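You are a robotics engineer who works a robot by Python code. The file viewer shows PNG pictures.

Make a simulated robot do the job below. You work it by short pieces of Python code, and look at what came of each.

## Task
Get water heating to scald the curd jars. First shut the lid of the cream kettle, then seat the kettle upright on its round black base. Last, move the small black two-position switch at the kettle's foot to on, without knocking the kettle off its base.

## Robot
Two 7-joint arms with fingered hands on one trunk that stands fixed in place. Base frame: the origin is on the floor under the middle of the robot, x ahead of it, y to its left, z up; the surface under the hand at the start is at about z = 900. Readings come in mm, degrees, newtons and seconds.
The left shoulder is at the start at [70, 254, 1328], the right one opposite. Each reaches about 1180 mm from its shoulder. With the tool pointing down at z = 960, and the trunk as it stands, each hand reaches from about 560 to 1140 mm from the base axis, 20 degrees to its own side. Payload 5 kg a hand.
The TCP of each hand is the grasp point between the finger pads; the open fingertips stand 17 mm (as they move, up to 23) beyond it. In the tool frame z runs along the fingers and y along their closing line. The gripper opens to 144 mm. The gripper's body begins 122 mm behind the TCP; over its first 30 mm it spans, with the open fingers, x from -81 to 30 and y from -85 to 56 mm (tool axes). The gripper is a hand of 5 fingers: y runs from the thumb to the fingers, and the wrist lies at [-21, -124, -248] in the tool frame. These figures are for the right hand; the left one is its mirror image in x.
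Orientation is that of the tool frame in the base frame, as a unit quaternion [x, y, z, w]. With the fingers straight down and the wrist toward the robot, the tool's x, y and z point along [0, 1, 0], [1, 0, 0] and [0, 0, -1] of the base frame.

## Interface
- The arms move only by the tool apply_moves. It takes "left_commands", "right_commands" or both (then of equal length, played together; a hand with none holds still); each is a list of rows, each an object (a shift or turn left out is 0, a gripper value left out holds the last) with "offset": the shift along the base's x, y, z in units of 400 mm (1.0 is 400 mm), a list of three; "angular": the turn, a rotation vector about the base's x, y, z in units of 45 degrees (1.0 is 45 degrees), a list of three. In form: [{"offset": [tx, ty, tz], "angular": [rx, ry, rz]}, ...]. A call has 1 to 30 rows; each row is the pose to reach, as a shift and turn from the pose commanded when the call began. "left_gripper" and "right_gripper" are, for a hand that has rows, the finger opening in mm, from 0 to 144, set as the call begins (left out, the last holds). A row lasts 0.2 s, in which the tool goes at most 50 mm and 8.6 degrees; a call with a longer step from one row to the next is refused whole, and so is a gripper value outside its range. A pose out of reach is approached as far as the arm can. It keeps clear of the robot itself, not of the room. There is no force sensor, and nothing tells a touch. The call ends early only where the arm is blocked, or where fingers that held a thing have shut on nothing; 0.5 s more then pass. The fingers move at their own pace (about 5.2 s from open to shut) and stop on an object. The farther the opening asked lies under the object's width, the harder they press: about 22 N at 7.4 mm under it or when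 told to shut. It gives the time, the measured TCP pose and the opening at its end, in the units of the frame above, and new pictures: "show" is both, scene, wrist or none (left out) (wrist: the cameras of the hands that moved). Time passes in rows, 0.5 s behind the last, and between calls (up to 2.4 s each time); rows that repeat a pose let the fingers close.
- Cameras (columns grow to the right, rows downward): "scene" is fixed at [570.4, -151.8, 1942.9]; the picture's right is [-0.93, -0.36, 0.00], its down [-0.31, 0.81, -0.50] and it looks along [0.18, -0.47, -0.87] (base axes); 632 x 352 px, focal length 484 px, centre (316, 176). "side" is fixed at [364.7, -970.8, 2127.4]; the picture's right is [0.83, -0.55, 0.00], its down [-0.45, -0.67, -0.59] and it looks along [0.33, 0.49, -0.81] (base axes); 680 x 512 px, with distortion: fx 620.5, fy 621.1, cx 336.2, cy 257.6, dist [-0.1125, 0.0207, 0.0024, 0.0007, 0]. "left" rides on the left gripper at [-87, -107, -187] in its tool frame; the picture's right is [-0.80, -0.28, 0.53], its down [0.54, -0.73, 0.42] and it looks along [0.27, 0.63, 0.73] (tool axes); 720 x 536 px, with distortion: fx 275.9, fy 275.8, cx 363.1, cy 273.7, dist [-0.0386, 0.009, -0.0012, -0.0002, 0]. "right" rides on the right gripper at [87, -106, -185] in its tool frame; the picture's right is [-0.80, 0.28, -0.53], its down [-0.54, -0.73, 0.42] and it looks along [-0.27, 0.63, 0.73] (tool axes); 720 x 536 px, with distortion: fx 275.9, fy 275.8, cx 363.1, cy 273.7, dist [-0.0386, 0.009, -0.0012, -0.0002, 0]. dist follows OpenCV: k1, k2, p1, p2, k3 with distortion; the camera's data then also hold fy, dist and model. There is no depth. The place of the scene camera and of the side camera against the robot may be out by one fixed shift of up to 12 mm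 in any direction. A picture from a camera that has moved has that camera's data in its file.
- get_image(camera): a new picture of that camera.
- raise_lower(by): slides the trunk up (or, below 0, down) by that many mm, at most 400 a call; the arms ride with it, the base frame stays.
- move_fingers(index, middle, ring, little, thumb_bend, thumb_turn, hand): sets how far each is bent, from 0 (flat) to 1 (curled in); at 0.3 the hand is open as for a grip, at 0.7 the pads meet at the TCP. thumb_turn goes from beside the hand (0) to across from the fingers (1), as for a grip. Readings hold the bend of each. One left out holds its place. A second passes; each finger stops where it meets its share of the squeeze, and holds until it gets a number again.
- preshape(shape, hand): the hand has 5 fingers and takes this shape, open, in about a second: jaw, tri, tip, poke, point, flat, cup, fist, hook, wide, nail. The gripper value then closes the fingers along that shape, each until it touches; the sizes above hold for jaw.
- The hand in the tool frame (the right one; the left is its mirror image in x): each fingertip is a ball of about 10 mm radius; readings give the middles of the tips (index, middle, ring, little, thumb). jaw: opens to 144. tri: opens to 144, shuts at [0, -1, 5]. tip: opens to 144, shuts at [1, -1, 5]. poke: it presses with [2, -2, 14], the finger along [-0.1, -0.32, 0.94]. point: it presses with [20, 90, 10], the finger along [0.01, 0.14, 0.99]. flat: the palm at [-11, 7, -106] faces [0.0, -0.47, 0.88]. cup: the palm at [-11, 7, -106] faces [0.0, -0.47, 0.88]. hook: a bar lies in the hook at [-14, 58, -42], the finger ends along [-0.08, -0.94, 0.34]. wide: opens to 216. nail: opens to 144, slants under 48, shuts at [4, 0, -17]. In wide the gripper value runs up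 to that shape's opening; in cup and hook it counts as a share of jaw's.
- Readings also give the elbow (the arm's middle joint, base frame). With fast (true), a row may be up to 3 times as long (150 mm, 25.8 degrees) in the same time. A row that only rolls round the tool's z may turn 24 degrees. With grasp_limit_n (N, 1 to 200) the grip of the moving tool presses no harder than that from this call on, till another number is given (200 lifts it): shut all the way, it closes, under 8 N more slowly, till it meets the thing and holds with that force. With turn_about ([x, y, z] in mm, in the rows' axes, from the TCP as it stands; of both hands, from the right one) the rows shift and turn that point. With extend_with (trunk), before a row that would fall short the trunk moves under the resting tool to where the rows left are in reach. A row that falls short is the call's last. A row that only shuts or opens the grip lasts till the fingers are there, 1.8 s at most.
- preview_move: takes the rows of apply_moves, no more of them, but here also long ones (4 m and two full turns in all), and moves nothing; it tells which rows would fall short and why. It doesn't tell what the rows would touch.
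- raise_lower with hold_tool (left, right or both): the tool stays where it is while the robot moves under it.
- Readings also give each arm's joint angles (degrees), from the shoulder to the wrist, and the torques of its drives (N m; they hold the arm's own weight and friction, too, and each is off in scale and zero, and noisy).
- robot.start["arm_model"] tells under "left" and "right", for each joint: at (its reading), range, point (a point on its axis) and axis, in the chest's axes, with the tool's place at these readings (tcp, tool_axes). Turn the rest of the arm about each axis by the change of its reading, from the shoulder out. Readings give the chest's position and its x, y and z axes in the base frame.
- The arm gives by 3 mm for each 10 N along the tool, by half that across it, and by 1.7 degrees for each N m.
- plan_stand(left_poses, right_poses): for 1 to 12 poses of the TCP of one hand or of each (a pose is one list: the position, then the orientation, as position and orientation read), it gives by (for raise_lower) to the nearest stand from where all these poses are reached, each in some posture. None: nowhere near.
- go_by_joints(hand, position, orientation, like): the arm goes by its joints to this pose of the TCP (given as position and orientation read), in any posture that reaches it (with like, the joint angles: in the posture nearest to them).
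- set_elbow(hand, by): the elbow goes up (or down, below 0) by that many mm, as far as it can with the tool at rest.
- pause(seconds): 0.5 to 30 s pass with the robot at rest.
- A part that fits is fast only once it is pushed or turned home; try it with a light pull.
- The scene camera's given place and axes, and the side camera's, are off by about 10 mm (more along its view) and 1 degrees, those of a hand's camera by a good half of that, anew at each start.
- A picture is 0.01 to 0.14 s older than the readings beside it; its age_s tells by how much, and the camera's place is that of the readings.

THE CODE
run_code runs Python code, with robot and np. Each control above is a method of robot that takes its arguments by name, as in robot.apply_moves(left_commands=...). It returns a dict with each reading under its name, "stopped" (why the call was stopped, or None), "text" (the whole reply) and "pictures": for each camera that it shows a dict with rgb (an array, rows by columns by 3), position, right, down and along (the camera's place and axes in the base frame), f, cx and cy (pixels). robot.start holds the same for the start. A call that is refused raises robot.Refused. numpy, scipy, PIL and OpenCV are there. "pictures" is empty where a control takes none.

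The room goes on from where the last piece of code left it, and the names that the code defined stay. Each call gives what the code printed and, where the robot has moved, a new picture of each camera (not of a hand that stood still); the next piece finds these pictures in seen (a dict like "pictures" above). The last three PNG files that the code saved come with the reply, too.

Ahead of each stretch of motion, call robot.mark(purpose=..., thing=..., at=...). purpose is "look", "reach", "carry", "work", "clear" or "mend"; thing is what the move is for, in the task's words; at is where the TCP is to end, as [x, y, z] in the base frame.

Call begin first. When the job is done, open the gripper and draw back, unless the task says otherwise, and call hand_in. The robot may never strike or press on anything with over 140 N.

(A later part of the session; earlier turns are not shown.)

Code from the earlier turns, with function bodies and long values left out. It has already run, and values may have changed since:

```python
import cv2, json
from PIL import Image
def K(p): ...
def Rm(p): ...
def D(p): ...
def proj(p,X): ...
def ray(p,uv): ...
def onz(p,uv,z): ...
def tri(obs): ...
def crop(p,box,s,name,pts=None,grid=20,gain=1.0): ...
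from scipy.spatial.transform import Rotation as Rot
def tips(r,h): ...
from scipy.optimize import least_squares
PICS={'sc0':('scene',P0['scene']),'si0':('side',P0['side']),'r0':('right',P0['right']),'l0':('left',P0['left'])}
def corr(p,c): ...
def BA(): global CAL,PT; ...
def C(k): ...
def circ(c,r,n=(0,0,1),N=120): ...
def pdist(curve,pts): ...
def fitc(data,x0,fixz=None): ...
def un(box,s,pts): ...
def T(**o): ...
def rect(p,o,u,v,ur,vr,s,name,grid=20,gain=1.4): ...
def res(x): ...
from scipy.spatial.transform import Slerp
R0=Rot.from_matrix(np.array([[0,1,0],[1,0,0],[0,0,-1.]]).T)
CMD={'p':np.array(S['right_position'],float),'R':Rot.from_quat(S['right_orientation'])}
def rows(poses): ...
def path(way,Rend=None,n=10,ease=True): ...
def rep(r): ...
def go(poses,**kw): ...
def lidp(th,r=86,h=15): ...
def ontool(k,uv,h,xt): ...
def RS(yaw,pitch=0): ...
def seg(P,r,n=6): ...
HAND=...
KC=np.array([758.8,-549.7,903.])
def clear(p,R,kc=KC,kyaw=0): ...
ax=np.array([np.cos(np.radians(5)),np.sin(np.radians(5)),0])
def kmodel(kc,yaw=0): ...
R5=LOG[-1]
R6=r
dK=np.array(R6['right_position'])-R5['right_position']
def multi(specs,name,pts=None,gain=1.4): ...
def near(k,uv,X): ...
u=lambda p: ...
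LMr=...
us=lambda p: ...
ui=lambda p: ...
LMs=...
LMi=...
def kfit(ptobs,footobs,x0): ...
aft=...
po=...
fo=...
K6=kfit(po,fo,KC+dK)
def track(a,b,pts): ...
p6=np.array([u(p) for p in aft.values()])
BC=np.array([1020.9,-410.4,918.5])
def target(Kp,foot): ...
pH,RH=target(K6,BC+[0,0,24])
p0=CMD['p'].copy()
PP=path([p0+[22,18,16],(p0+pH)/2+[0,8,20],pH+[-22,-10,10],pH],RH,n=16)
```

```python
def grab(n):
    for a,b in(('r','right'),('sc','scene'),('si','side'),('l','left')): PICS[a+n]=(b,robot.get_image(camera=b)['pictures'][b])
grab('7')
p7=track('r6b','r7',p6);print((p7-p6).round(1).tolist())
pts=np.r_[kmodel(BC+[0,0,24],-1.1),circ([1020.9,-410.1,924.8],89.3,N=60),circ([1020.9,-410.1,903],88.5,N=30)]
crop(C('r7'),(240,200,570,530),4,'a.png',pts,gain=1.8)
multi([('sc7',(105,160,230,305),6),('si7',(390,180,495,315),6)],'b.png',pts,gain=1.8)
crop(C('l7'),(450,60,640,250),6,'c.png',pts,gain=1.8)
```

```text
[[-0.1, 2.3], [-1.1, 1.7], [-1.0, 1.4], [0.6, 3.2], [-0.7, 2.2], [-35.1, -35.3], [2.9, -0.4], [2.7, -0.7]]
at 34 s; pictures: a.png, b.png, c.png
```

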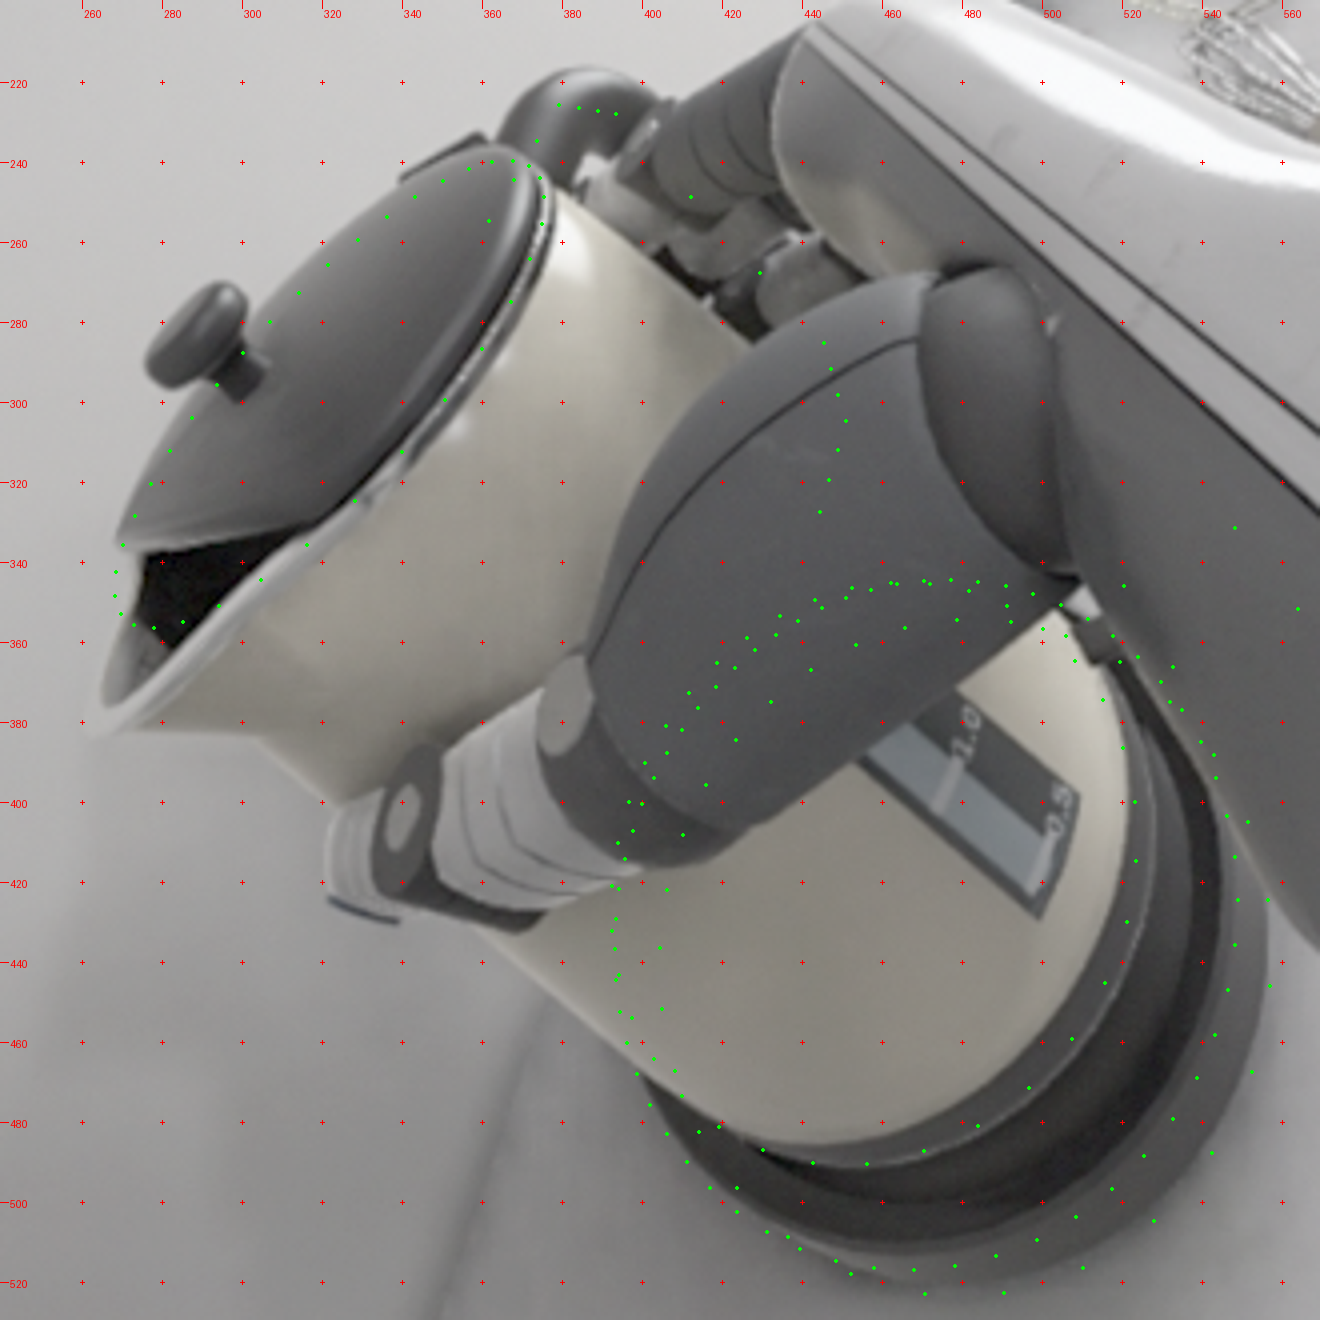

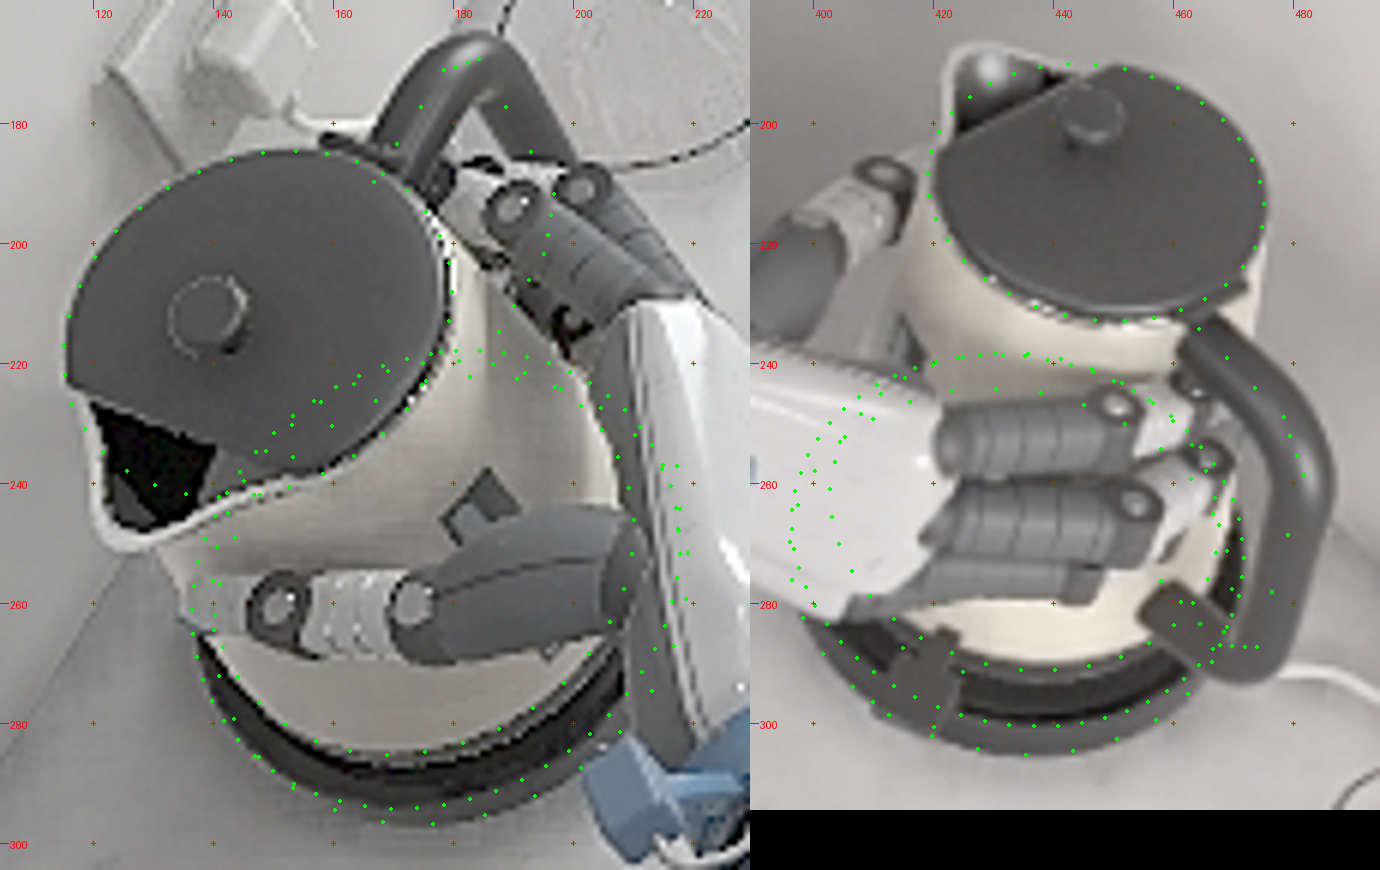

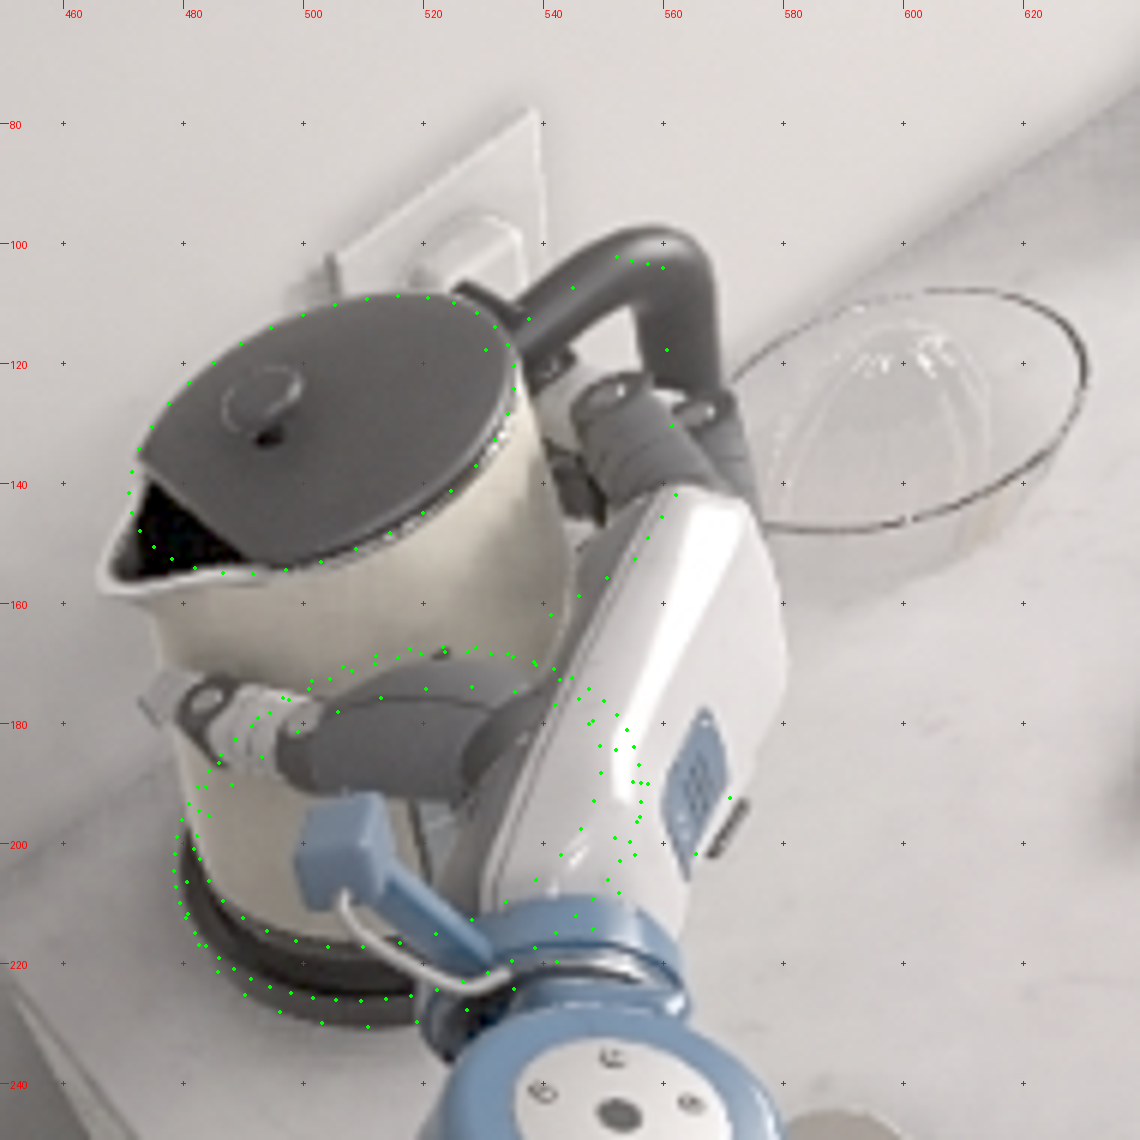

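```python
po=[('r7',LMr[n],p7[i]) for i,n in enumerate(aft) if n!='sr']
u7s=lambda p:un((105,160),6,p);u7i=lambda p:un((390,180),6,[(x-750,y) for x,y in p]);u7l=lambda p:un((450,60),6,p)
po+=[('sc7',LMs['knob'],u7s([(207,317)])[0]),('sc7',LMs['hl'],u7s([(322,136)])[0]),('si7',LMi['knob'],u7i([(1092,115)])[0]),('si7',LMi['hl'],u7i([(1246,287)])[0]),('si7',LMi['sw2'],u7i([(870,712)])[0])]
fo={'sc7':u7s([(260,730),(330,762),(400,768),(480,755),(550,715)]),'si7':u7i([(985,673),(1050,678),(1120,665)]),'l7':u7l([(240,925),(300,952),(360,955)]),
'r7':[u(p) for p in [(770,1153),(850,1167),(950,1148),(1040,1092),(1110,1005),(1148,905),(1155,810),(1143,740)]]}
K7=kfit(po,fo,BC+[0,0,24])
rim7=[u(p) for p in [(650,1100),(690,1160),(750,1210),(830,1246),(910,1254),(1000,1237),(1090,1182),(1160,1100),(1205,1000),(1222,890),(1217,820)]]
print('rim r7',fitc({'r7':rim7},[1021,-410,925,88],924.8))
print('bottom r7',fitc({'r7':[u(p) for p in [(900,1283),(980,1286),(1070,1263),(1150,1210),(1215,1130),(1255,1040),(1268,950),(1260,870)]]},[1021,-410,925,88],903))
print('foot r7',fitc({'r7':fo['r7']},[1021,-410,925,76],K7[2]+1))
```

```text
kettle foot centre [1017.7 -411.   940.9] rotvec [-0.   1.4 -0.9] res 0.71 3.76
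rim r7 (array([1023.2, -411.5, 2365.1,   88.6]), np.float64(0.24))
bottom r7 (array([1022.9, -412.3,  914. ,   89.8]), np.float64(0.15))
foot r7 (array([1020.8, -413.7,  936.2,   79.2]), np.float64(0.08))
at 34 s; pictures: none, as the robot has not moved
```

```python
pS,RSeat=target(K7,[1021.5,-410.4,917])
robot.mark(purpose='carry',thing='cream kettle',at=pS.round(1).tolist())
sl=Slerp([0,1],Rot.concatenate([CMD['R'],RSeat]));p0=CMD['p'].copy();PP=[]
for a,dz in zip([.4,.8,1,1,1,1,1,1],[21,17,13,9,6,3.5,1.5,0]):
    p=p0+(pS-p0)*a;p[2]=pS[2]+dz;PP.append((p,sl(a)))
R8=go(PP)
grab('8')
p8=track('r7','r8',p7);print((p8-p7).round(1).tolist())
pts=np.r_[kmodel(BC,-1.1),circ([1020.9,-410.1,924.8],89.3,N=60)]
crop(C('r8'),(240,200,570,530),4,'a.png',None,gain=1.8)
multi([('sc8',(105,160,230,305),6),('si8',(390,180,495,315),6)],'b.png',pts,gain=1.8)
```

```text
stopped: None t 35.8
  position [1017.3, -410.2, 1060.7]
  orientation [0.763, 0.054, 0.644, -0.004]
  gripper_width 122.3
  bend [0.36, 0.35, 0.35, 0.39, 0.37, 0.98]
  fingertips [[5.7, 70.2, 5.2], [-17.1, 71.9, 5.7], [-39.6, 73.9, -0.1], [-59.5, 67.9, -21.7], [-0.8, -70.4, 4.1]]
  joint angles [28.0, 8.1, -6.0, 66.4, -65.7, -36.0, 157.4]
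  joint torques [62.22, 6.68, 1.82, 28.58, -4.59, 1.34, 0.02]
  elbow [317.7, -315.3, 1084.6]
  cmd [1018.9 -412.7 1057.4] chest [10.3, -1.6, 1478.1]
[[-0.30000001192092896, -0.800000011920929], [-0.10000000149011612, -0.20000000298023224], [0.10000000149011612, -0.30000001192092896], [-0.4000000059604645, -0.5], [-1.100000023841858, -0.4000000059604645], [-0.6000000238418579, -0.8999999761581421], [0.10000000149011612, 0.6000000238418579], [0.0, 0.20000000298023224]]
at 36 s; pictures: scene, right, side, a.png, b.png
```

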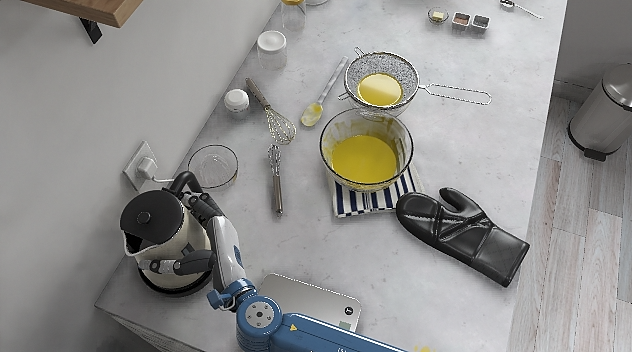

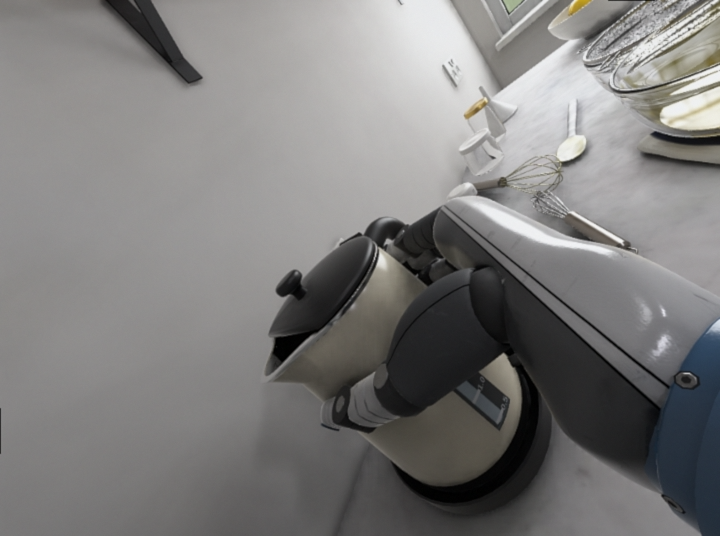

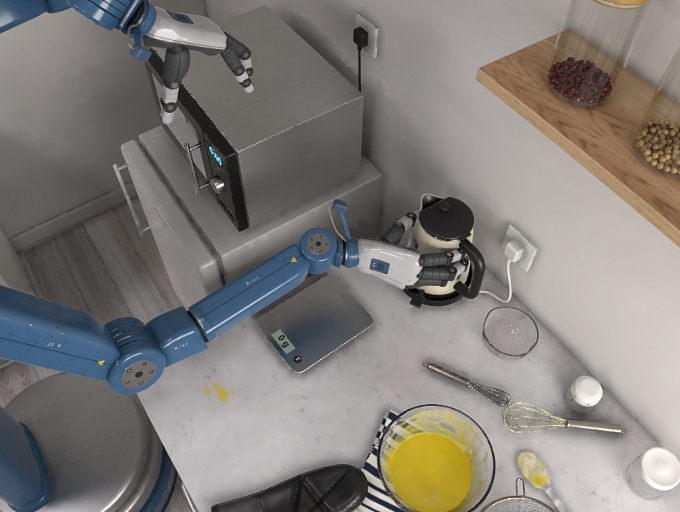

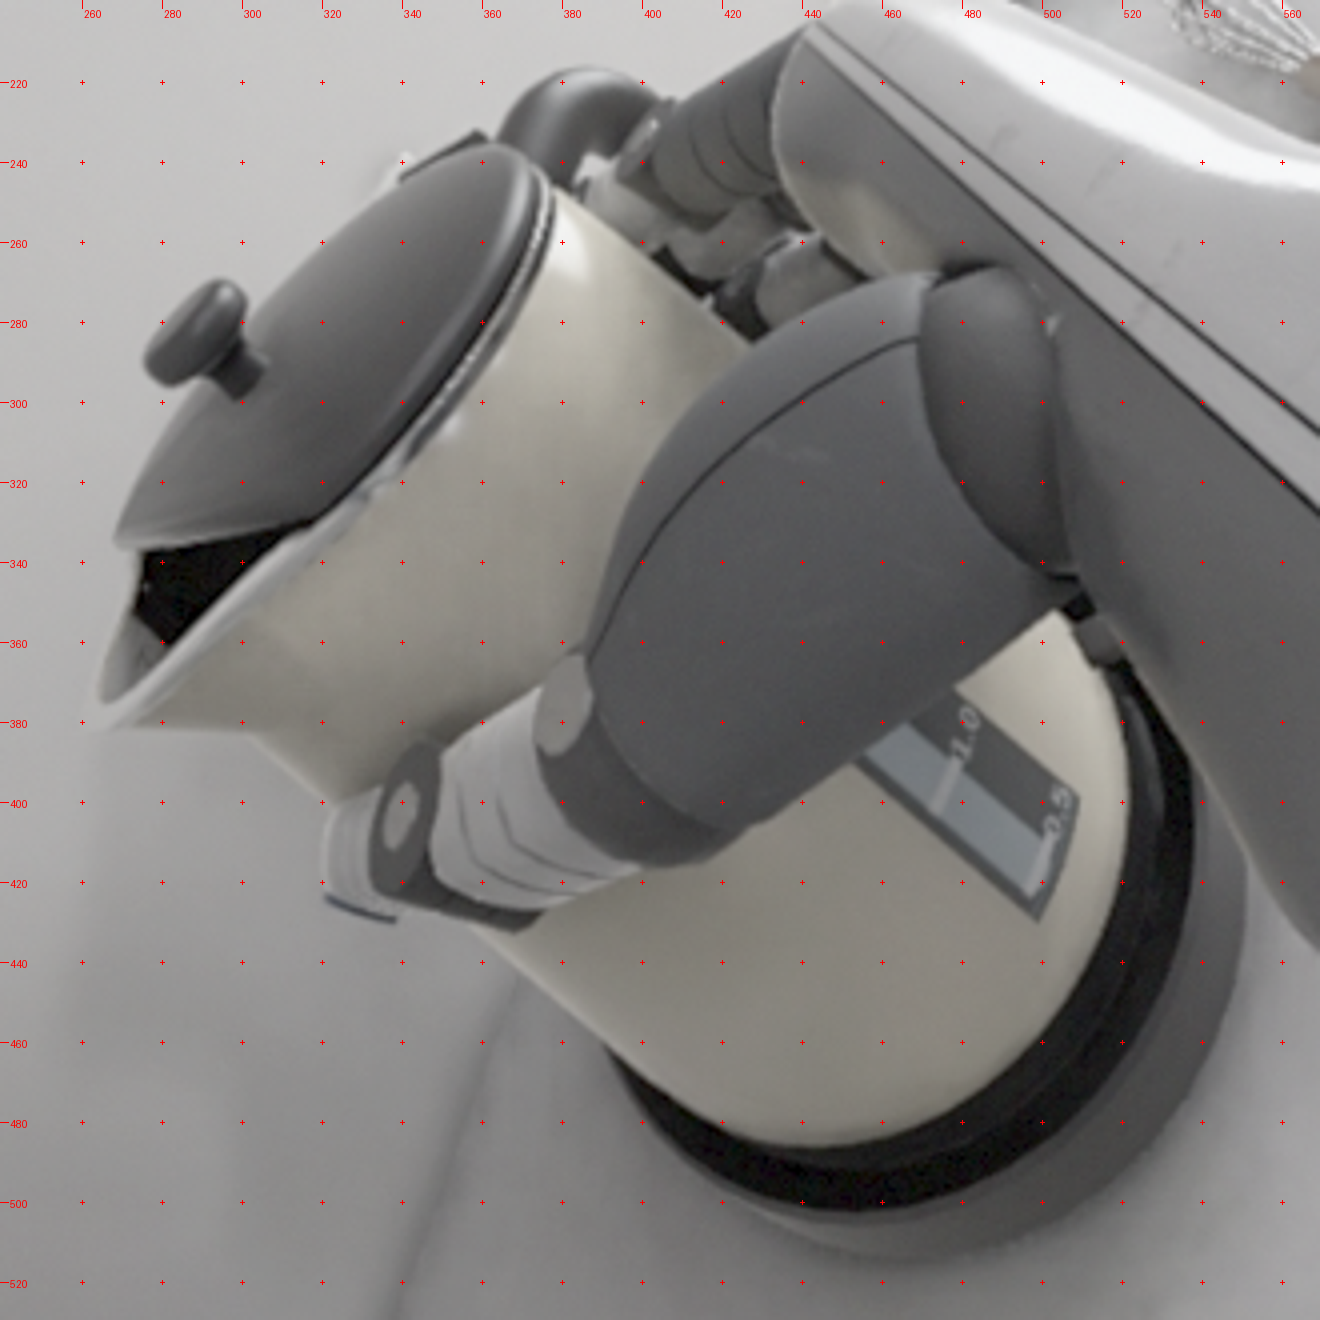

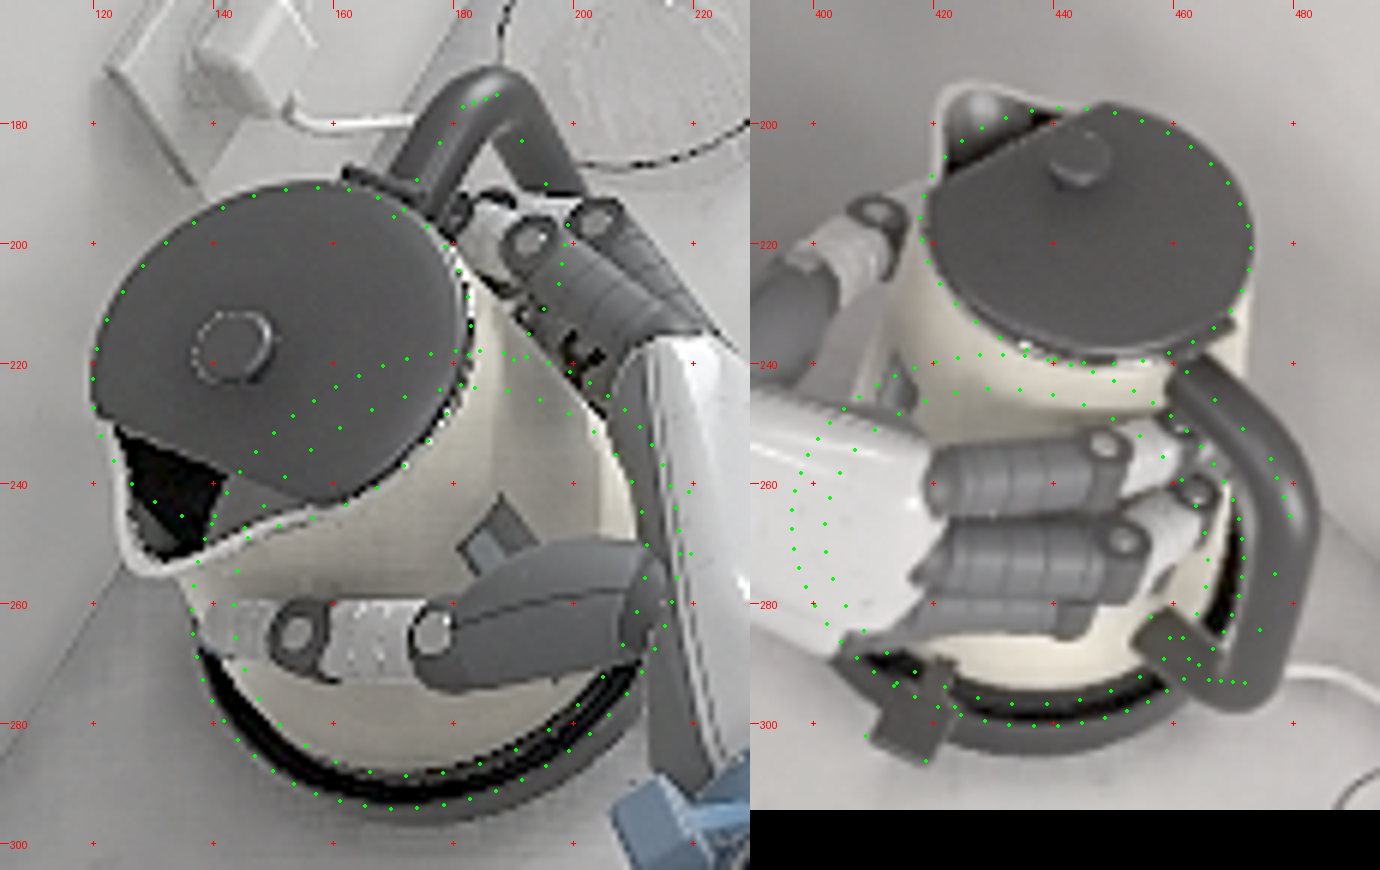

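```python
robot.mark(purpose='carry',thing='cream kettle',at=(pS-[0,0,4]).round(1).tolist())
R9=go([(pS-[0,0,2],RSeat),(pS-[0,0,4],RSeat)])
grab('9')
p9=track('r8','r9',p8);print((p9-p8).astype(float).round(1).tolist())
multi([('sc9',(105,160,230,305),6),('si9',(390,180,495,315),6)],'b.png',pts,gain=1.8)
```

```text
stopped: None t 36.5
  position [1016.5, -410.2, 1058.2]
  orientation [0.762, 0.056, 0.645, -0.003]
  gripper_width 121.5
  bend [0.36, 0.35, 0.35, 0.39, 0.37, 0.98]
  fingertips [[7.9, 70.9, 5.1], [-16.4, 73.7, 5.6], [-39.9, 75.0, 0.2], [-59.5, 67.9, -21.7], [1.0, -70.1, 5.3]]
  joint angles [28.1, 8.2, -6.1, 65.8, -66.7, -35.7, 158.5]
  joint torques [51.65, 5.74, 1.68, 21.67, -3.16, 0.64, -0.28]
  elbow [317.7, -315.3, 1084.6]
  cmd [1018.9 -412.7 1053.4] chest [9.8, -1.5, 1478.2]
[[-1.6, -2.5], [-0.5, -1.8], [-0.9, -1.7], [-1.6, -2.4], [-3.2, -2.7], [-1.7, -2.4], [-1.5, -0.9], [-1.3, -1.2]]
at 37 s; pictures: scene, side, b.png
```

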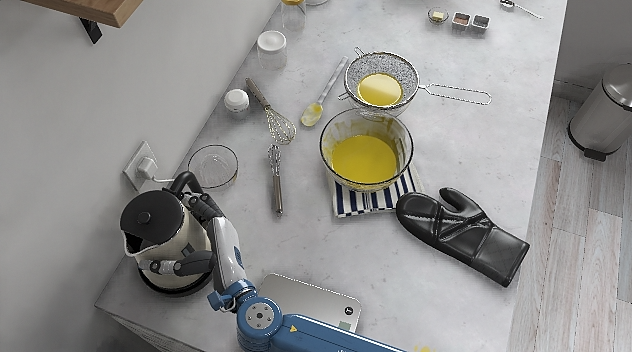

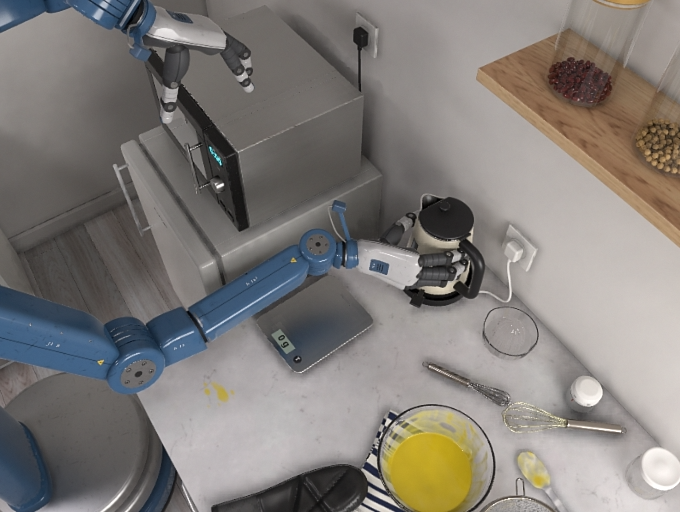

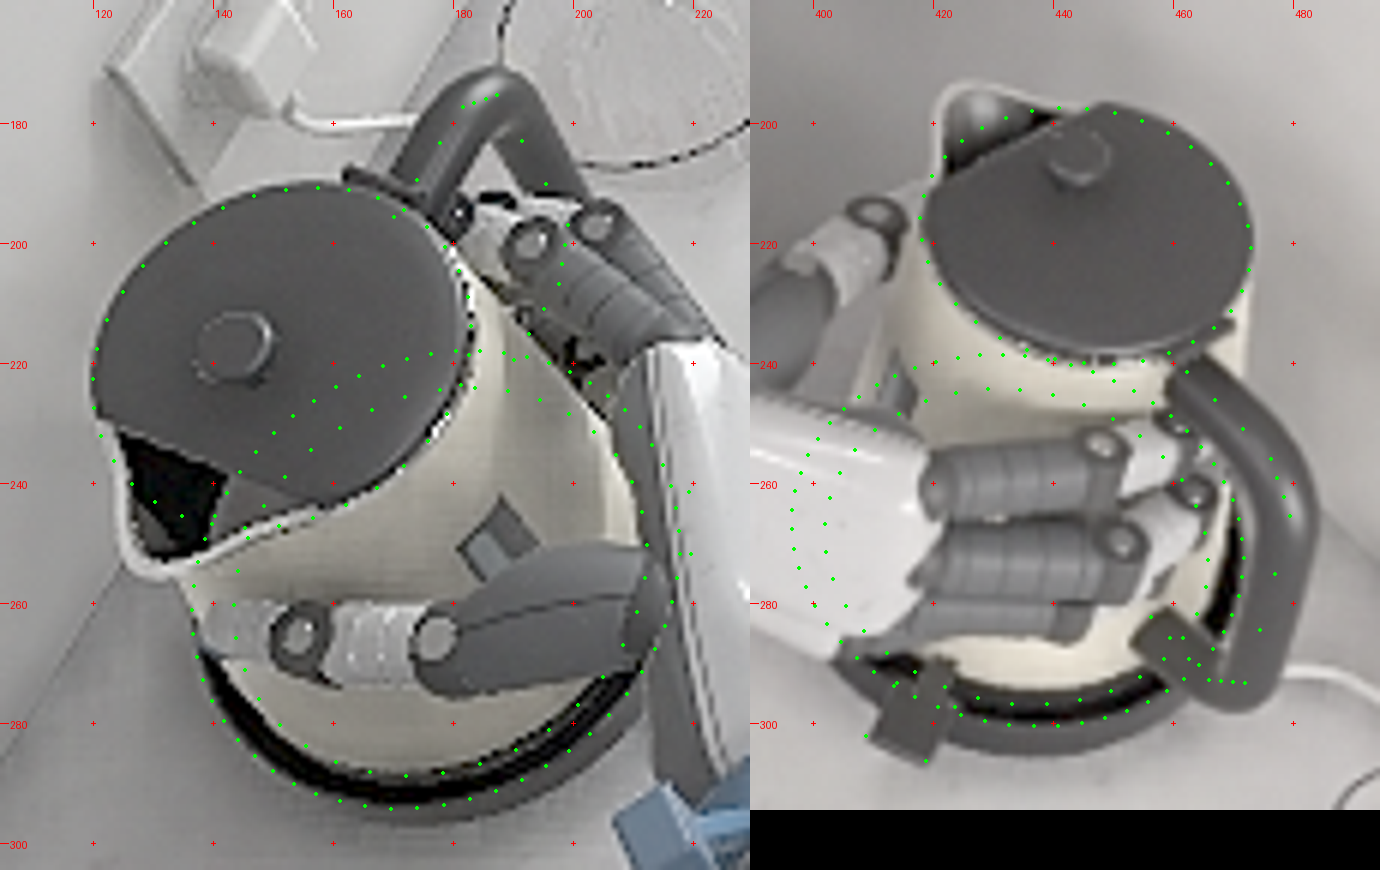

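```python
KN=np.array([1021.5,-410.4,920.])
pn=np.array(R9['right_position']);Rn=Rot.from_quat(R9['right_orientation'])
for s in (0,10,20,40,60,90,120): print(s,clear(pn-s*ax+[0,0,-2+s/15],Rn,KN,-1)[:4])
RP=Rot.from_euler('z',10,degrees=True)*Rot.from_euler('y',-30,degrees=True)*R0
PAD=KN+Rot.from_euler('z',-1,degrees=True).apply(PT['pad']-KC);print(PAD)
OUT=CMD['p']-120*ax+[0,0,10]
sv=dict(CMD);A=path([OUT],None,n=6);CMD['p']=OUT
B=path([PAD+[-20,5,70],PAD+[-6,-5,30]],RP,n=16);CMD.update(sv)
print(robot.preview_move(right_commands=rows(A+B))['text'])
```

```text
0 [('idx-body', 1.3), ('th-body', 4.7), ('idx-handle', 5.0), ('mid-body', 6.6)]
10 [('idx-body', 4.8), ('idx-handle', 6.1), ('mid-body', 7.4), ('th-body', 7.5)]
20 [('idx-handle', 7.7), ('idx-body', 8.5), ('mid-body', 9.4), ('th-body', 10.2)]
40 [('idx-body', 16.1), ('mid-body', 16.7), ('th-body', 17.5), ('idx-handle', 18.2)]
60 [('idx-body', 26.5), ('mid-body', 27.4), ('th-body', 28.2), ('ring-body', 33.4)]
90 [('idx-body', 46.8), ('mid-body', 47.9), ('th-body', 48.6), ('ring-body', 54.9)]
120 [('idx-body', 70.5), ('mid-body', 71.8), ('th-body', 72.4), ('lit-top', 78.5)]
[ 924.56926228 -461.69928097  942.30393776]
every row is in reach
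right fingertips at the last pose, as now bent (base frame): [[979.0, -446.0, 1005.0], [985.0, -469.0, 1005.0], [988.0, -493.0, 1011.0], [976.0, -515.0, 1026.0], [860.0, -474.0, 934.0]]
at 37 s; pictures: scene, side
```

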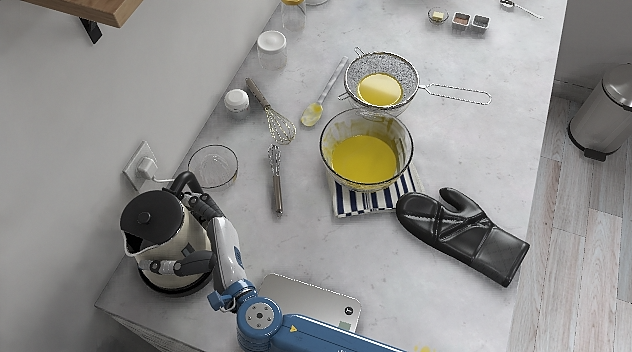

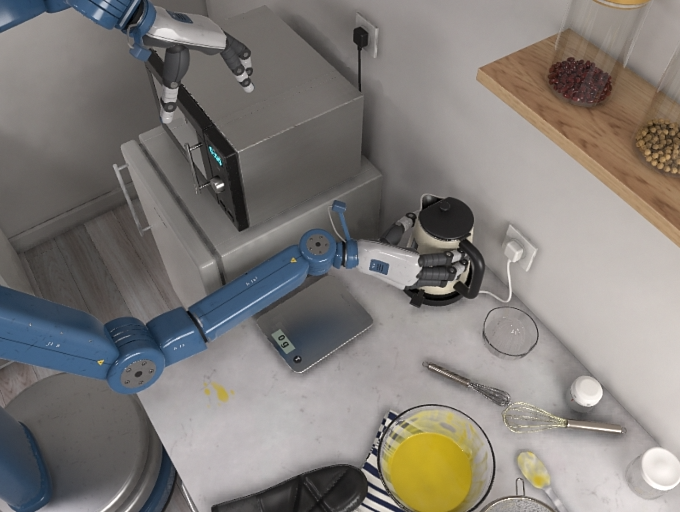

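```python
OUT=CMD['p']-120*ax+[0,0,10]
robot.mark(purpose='clear',thing='cream kettle',at=OUT.round(1).tolist())
r=go([(CMD['p']+[0,-1,1],CMD['R'])],right_gripper=144)
if r['right_gripper_width']>133: R10=go(path([OUT],None,n=7))
```

```text
stopped: None t 37.4
  position [1016.3, -409.7, 1055.4]
  orientation [0.763, 0.055, 0.644, -0.002]
  gripper_width 127.1
  bend [0.35, 0.34, 0.34, 0.39, 0.35, 0.97]
  fingertips [[7.7, 74.1, 4.6], [-15.5, 75.6, 5.7], [-39.5, 76.1, -0.4], [-60.4, 67.5, -19.8], [1.4, -74.0, 4.3]]
  joint angles [28.1, 8.2, -6.1, 65.5, -67.0, -35.7, 158.8]
  joint torques [49.18, 4.84, 2.38, 20.71, -2.93, 0.49, -0.32]
  elbow [321.2, -316.4, 1085.2]
  cmd [1018.9 -413.7 1054.4] chest [9.3, -1.3, 1478.1]
at 38 s; pictures: scene, right, side
```

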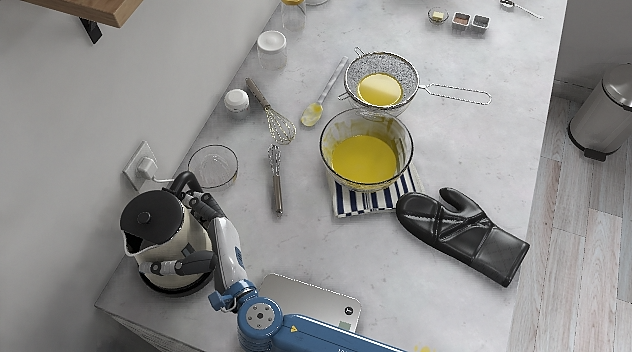

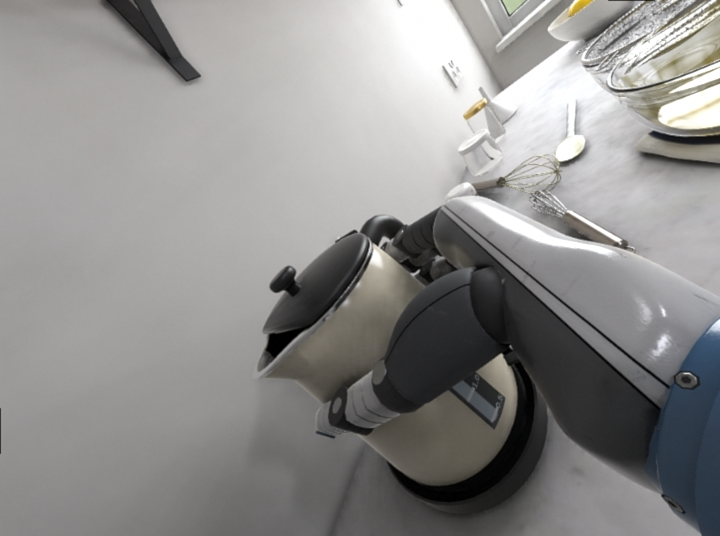

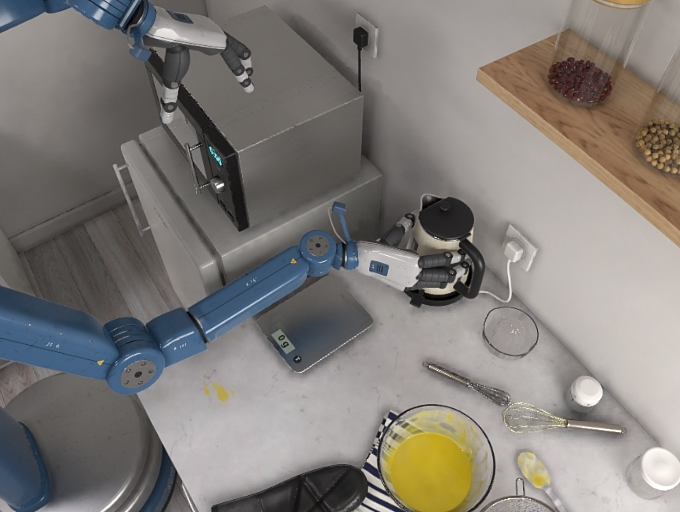

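```python
robot.mark(purpose='clear',thing='cream kettle',at=OUT.round(1).tolist())
R10=go(path([OUT],None,n=7),right_gripper=144)
grab('10')
pts=np.r_[kmodel(KN,-1),circ([1020.9,-410.1,924.8],89.3,N=60)]
crop(C('r10'),(170,230,470,510),4,'a.png',pts,gain=1.8)
multi([('sc10',(105,160,240,305),6),('si10',(390,180,495,315),6)],'b.png',pts,gain=1.8)
```

```text
stopped: None t 40.5
  position [899.8, -422.0, 1064.7]
  orientation [0.762, 0.056, 0.645, -0.003]
  gripper_width 138.4
  bend [0.3, 0.3, 0.3, 0.31, 0.23, 0.98]
  fingertips [[9.3, 82.4, 3.5], [-15.9, 82.2, 5.8], [-38.7, 83.5, 0.4], [-60.9, 80.3, -27.5], [-0.5, -83.8, 3.0]]
  joint angles [12.6, 11.0, -4.4, 88.6, -57.1, -39.8, 148.4]
  joint torques [37.02, 6.98, 3.88, 20.82, -3.03, 1.08, -0.32]
  elbow [203.2, -340.7, 1035.9]
  cmd [ 899.3 -423.1 1063.4] chest [8.0, -2.0, 1479.5]
at 40 s; pictures: scene, right, side, a.png, b.png
```

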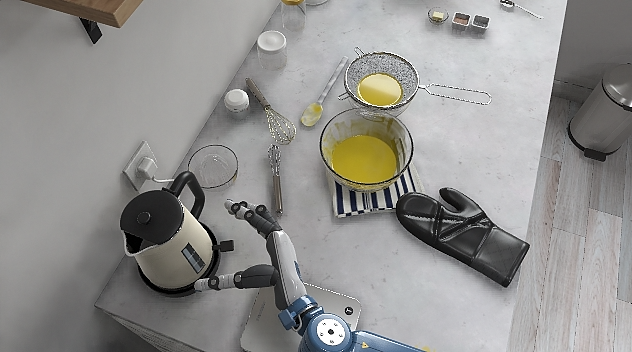

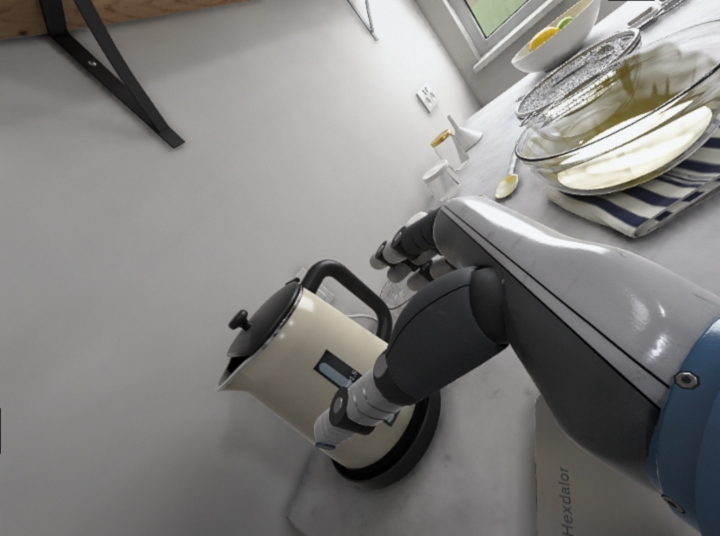

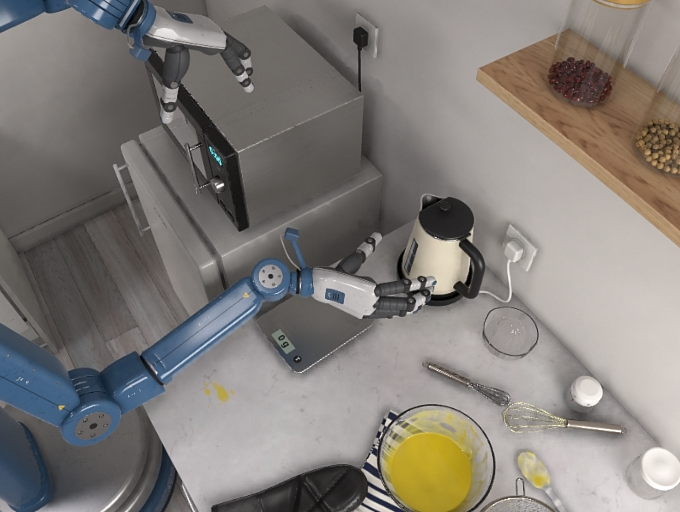

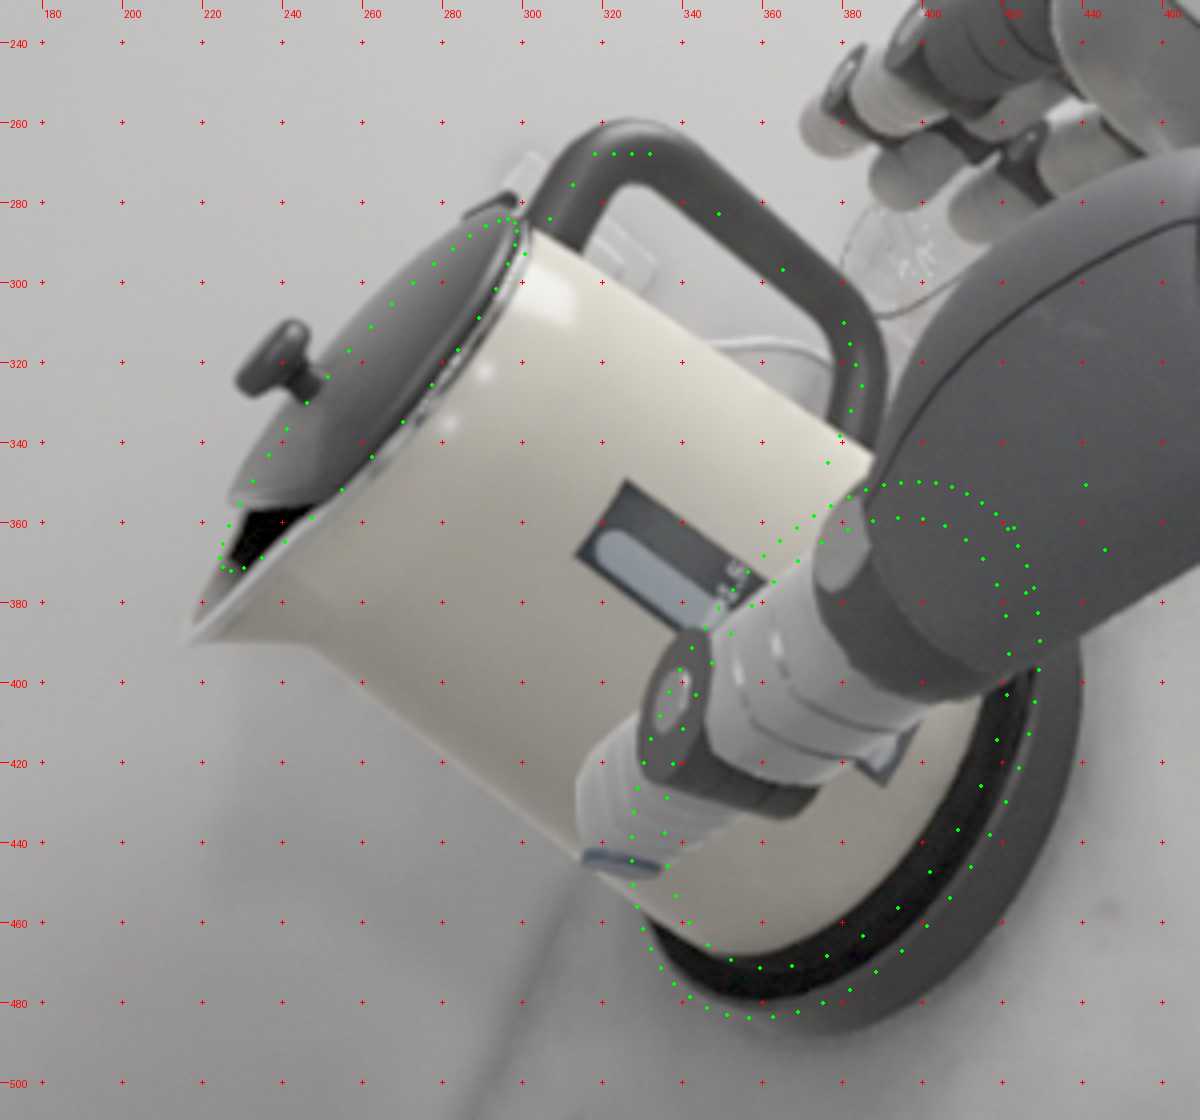

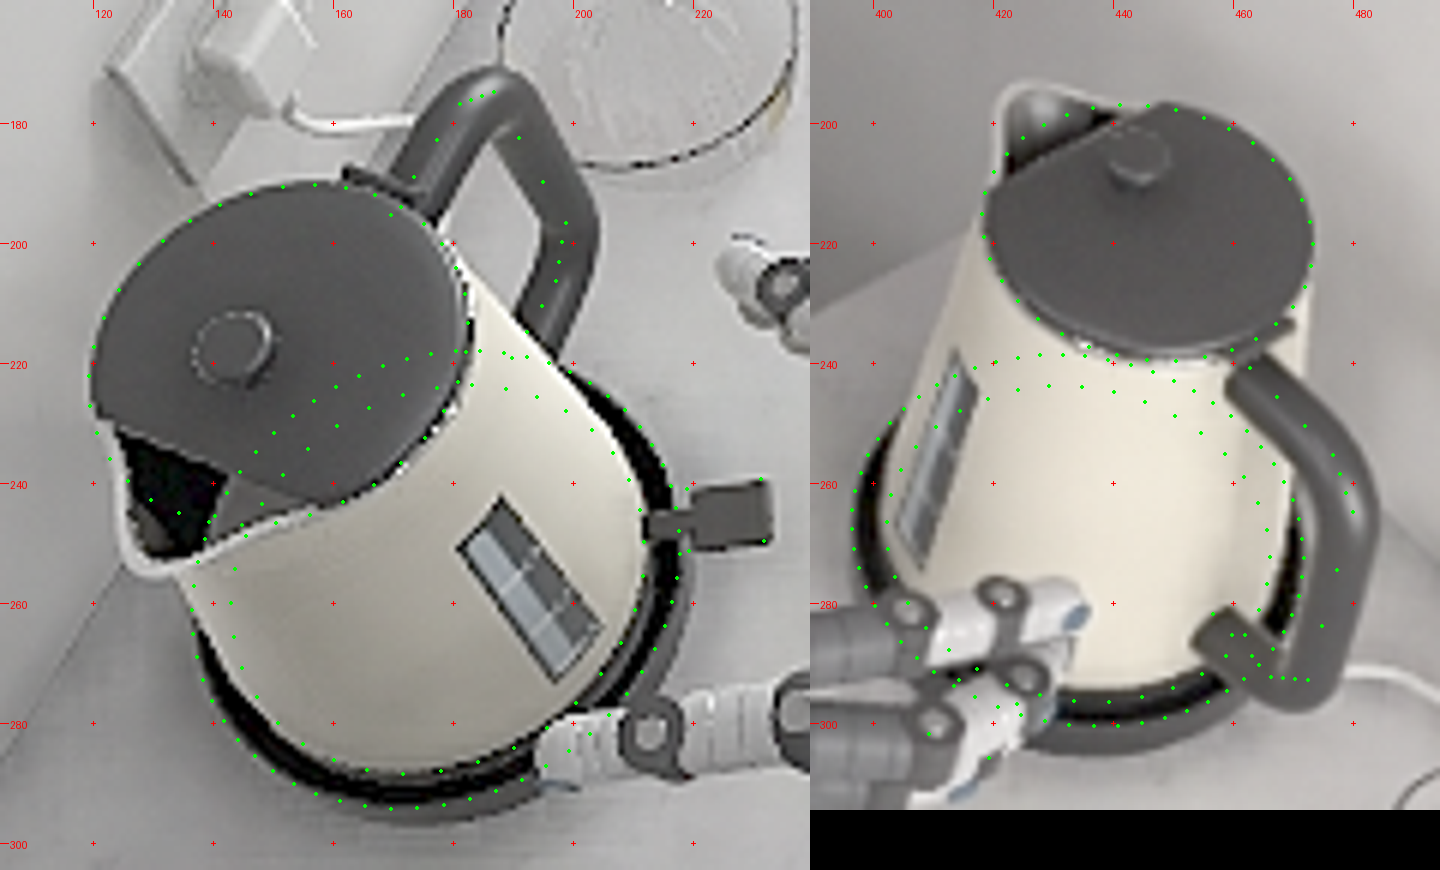

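```python
PAD=onz(C('sc10'),np.array(un((105,160),6,[(731,516)])[0]),942.0);print(PAD)
rad=(PAD-KN)*[1,1,0];rad/=np.linalg.norm(rad)
RP=Rot.from_euler('z',8,degrees=True)*Rot.from_euler('y',-32,degrees=True)*R0
JAW=HAND
HAND=dict(JAW);HAND.update({'idx':seg([(14,35,-95),(8,30,-50),(5,15,-20),(3,5,3)],10.5),'mid':seg([(-12,45,-92),(-14,47,-35),(-14,10,-30),(-13,-5,-67)],11),
'ring':seg([(-38,40,-95),(-38,40,-38),(-37,5,-40),(-36,-10,-79)],11),'lit':seg([(-64,25,-105),(-62,30,-55),(-56,0,-55),(-53,-12,-88)],11),'th':seg([(15,-55,-70),(15,-30,-50),(9,-5,-58)],12)})
HOV=PAD+2*rad+[0,0,22]-RP.apply([3,5,3])
PP=path([(893,-440,1035),HOV+[-8,0,28],HOV],RP,n=18)
for p,R in PP[1::2]: print(p.round(0),clear(p,R,KN,-1)[:3])
print(clear(HOV-[0,0,28],RP,KN,-1))
ok=min(clear(p,R,KN,-1)[0][1] for p,R in PP)>10
pv=robot.preview_move(right_commands=rows(PP))['text'];print(pv)
if ok and 'every row is in reach' in pv:
    robot.mark(purpose='reach',thing="black switch at the kettle's foot",at=HOV.round(1).tolist())
    robot.preshape(shape='poke',hand='right')
    R11=go(PP)
    grab('11')
    pts=np.r_[kmodel(KN,-1)[-4:],tips(R11,'right')[:1]]
    crop(C('r11'),(240,220,480,460),5,'a.png',pts,gain=1.8)
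    multi([('sc11',(160,190,280,305),6),('si11',(370,230,475,345),6)],'b.png',pts,gain=1.8)
    crop(C('l11'),(500,130,640,270),6,'c.png',pts,gain=1.8)
```

```text
[ 922.58703428 -462.24943817  942.        ]
[ 897. -427. 1057.] [('idx-body', 47.7), ('lit-top', 77.1), ('palm-top', 79.1)]
[ 894. -432. 1048.] [('idx-body', 49.9), ('lit-top', 75.2), ('palm-top', 81.2)]
[ 893. -440. 1036.] [('idx-body', 50.9), ('lit-top', 72.9), ('wrist-top', 79.0)]
[ 895. -450. 1022.] [('idx-body', 49.5), ('lit-top', 73.0), ('wrist-top', 80.9)]
[ 901. -461. 1009.] [('idx-body', 46.3), ('thb-top', 72.9), ('lit-top', 74.9)]
[ 906. -467.  995.] [('idx-body', 41.8), ('idx-top', 61.9), ('mid-body', 63.9)]
[ 910. -467.  982.] [('idx-body', 36.6), ('idx-top', 47.9), ('mid-body', 48.4)]
[ 914. -467.  971.] [('idx-body', 32.7), ('mid-body', 35.9), ('idx-top', 36.1)]
[ 915. -467.  964.] [('mid-body', 28.2), ('idx-top', 28.5), ('idx-body', 30.2)]
[('idx-top', 0.5), ('thb-top', 21.9), ('th-top', 25.4), ('mid-body', 25.5), ('idx-body', 27.6)]
every row is in reach
right fingertips at the last pose, as now bent (base frame): [[984.0, -446.0, 1005.0], [989.0, -471.0, 1004.0], [990.0, -494.0, 1009.0], [976.0, -518.0, 1031.0], [846.0, -474.0, 919.0]]
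stopped: None t 46.2
  position [912.3, -466.1, 965.0]
  orientation [0.631, 0.725, 0.21, 0.18]
  gripper_width 0.3
  bend [0.71, 0.93, 0.95, 0.96, 1.0, 1.0]
  fingertips [[3.7, 0.1, 3.9], [-13.2, -4.8, -67.7], [-34.8, -9.4, -77.8], [-52.7, -11.8, -88.6], [8.6, -5.1, -57.9]]
  joint angles [45.4, 55.3, -68.1, 75.9, -20.5, -10.7, 94.4]
  joint torques [44.82, 18.71, 21.9, 5.55, -0.58, -0.01, 0.02]
  elbow [289.0, -617.4, 1282.5]
  cmd [ 915.5 -467.   963.9] chest [8.9, -3.6, 1478.2]
at 46 s; pictures: scene, right, side, a.png, b.png, c.png
```

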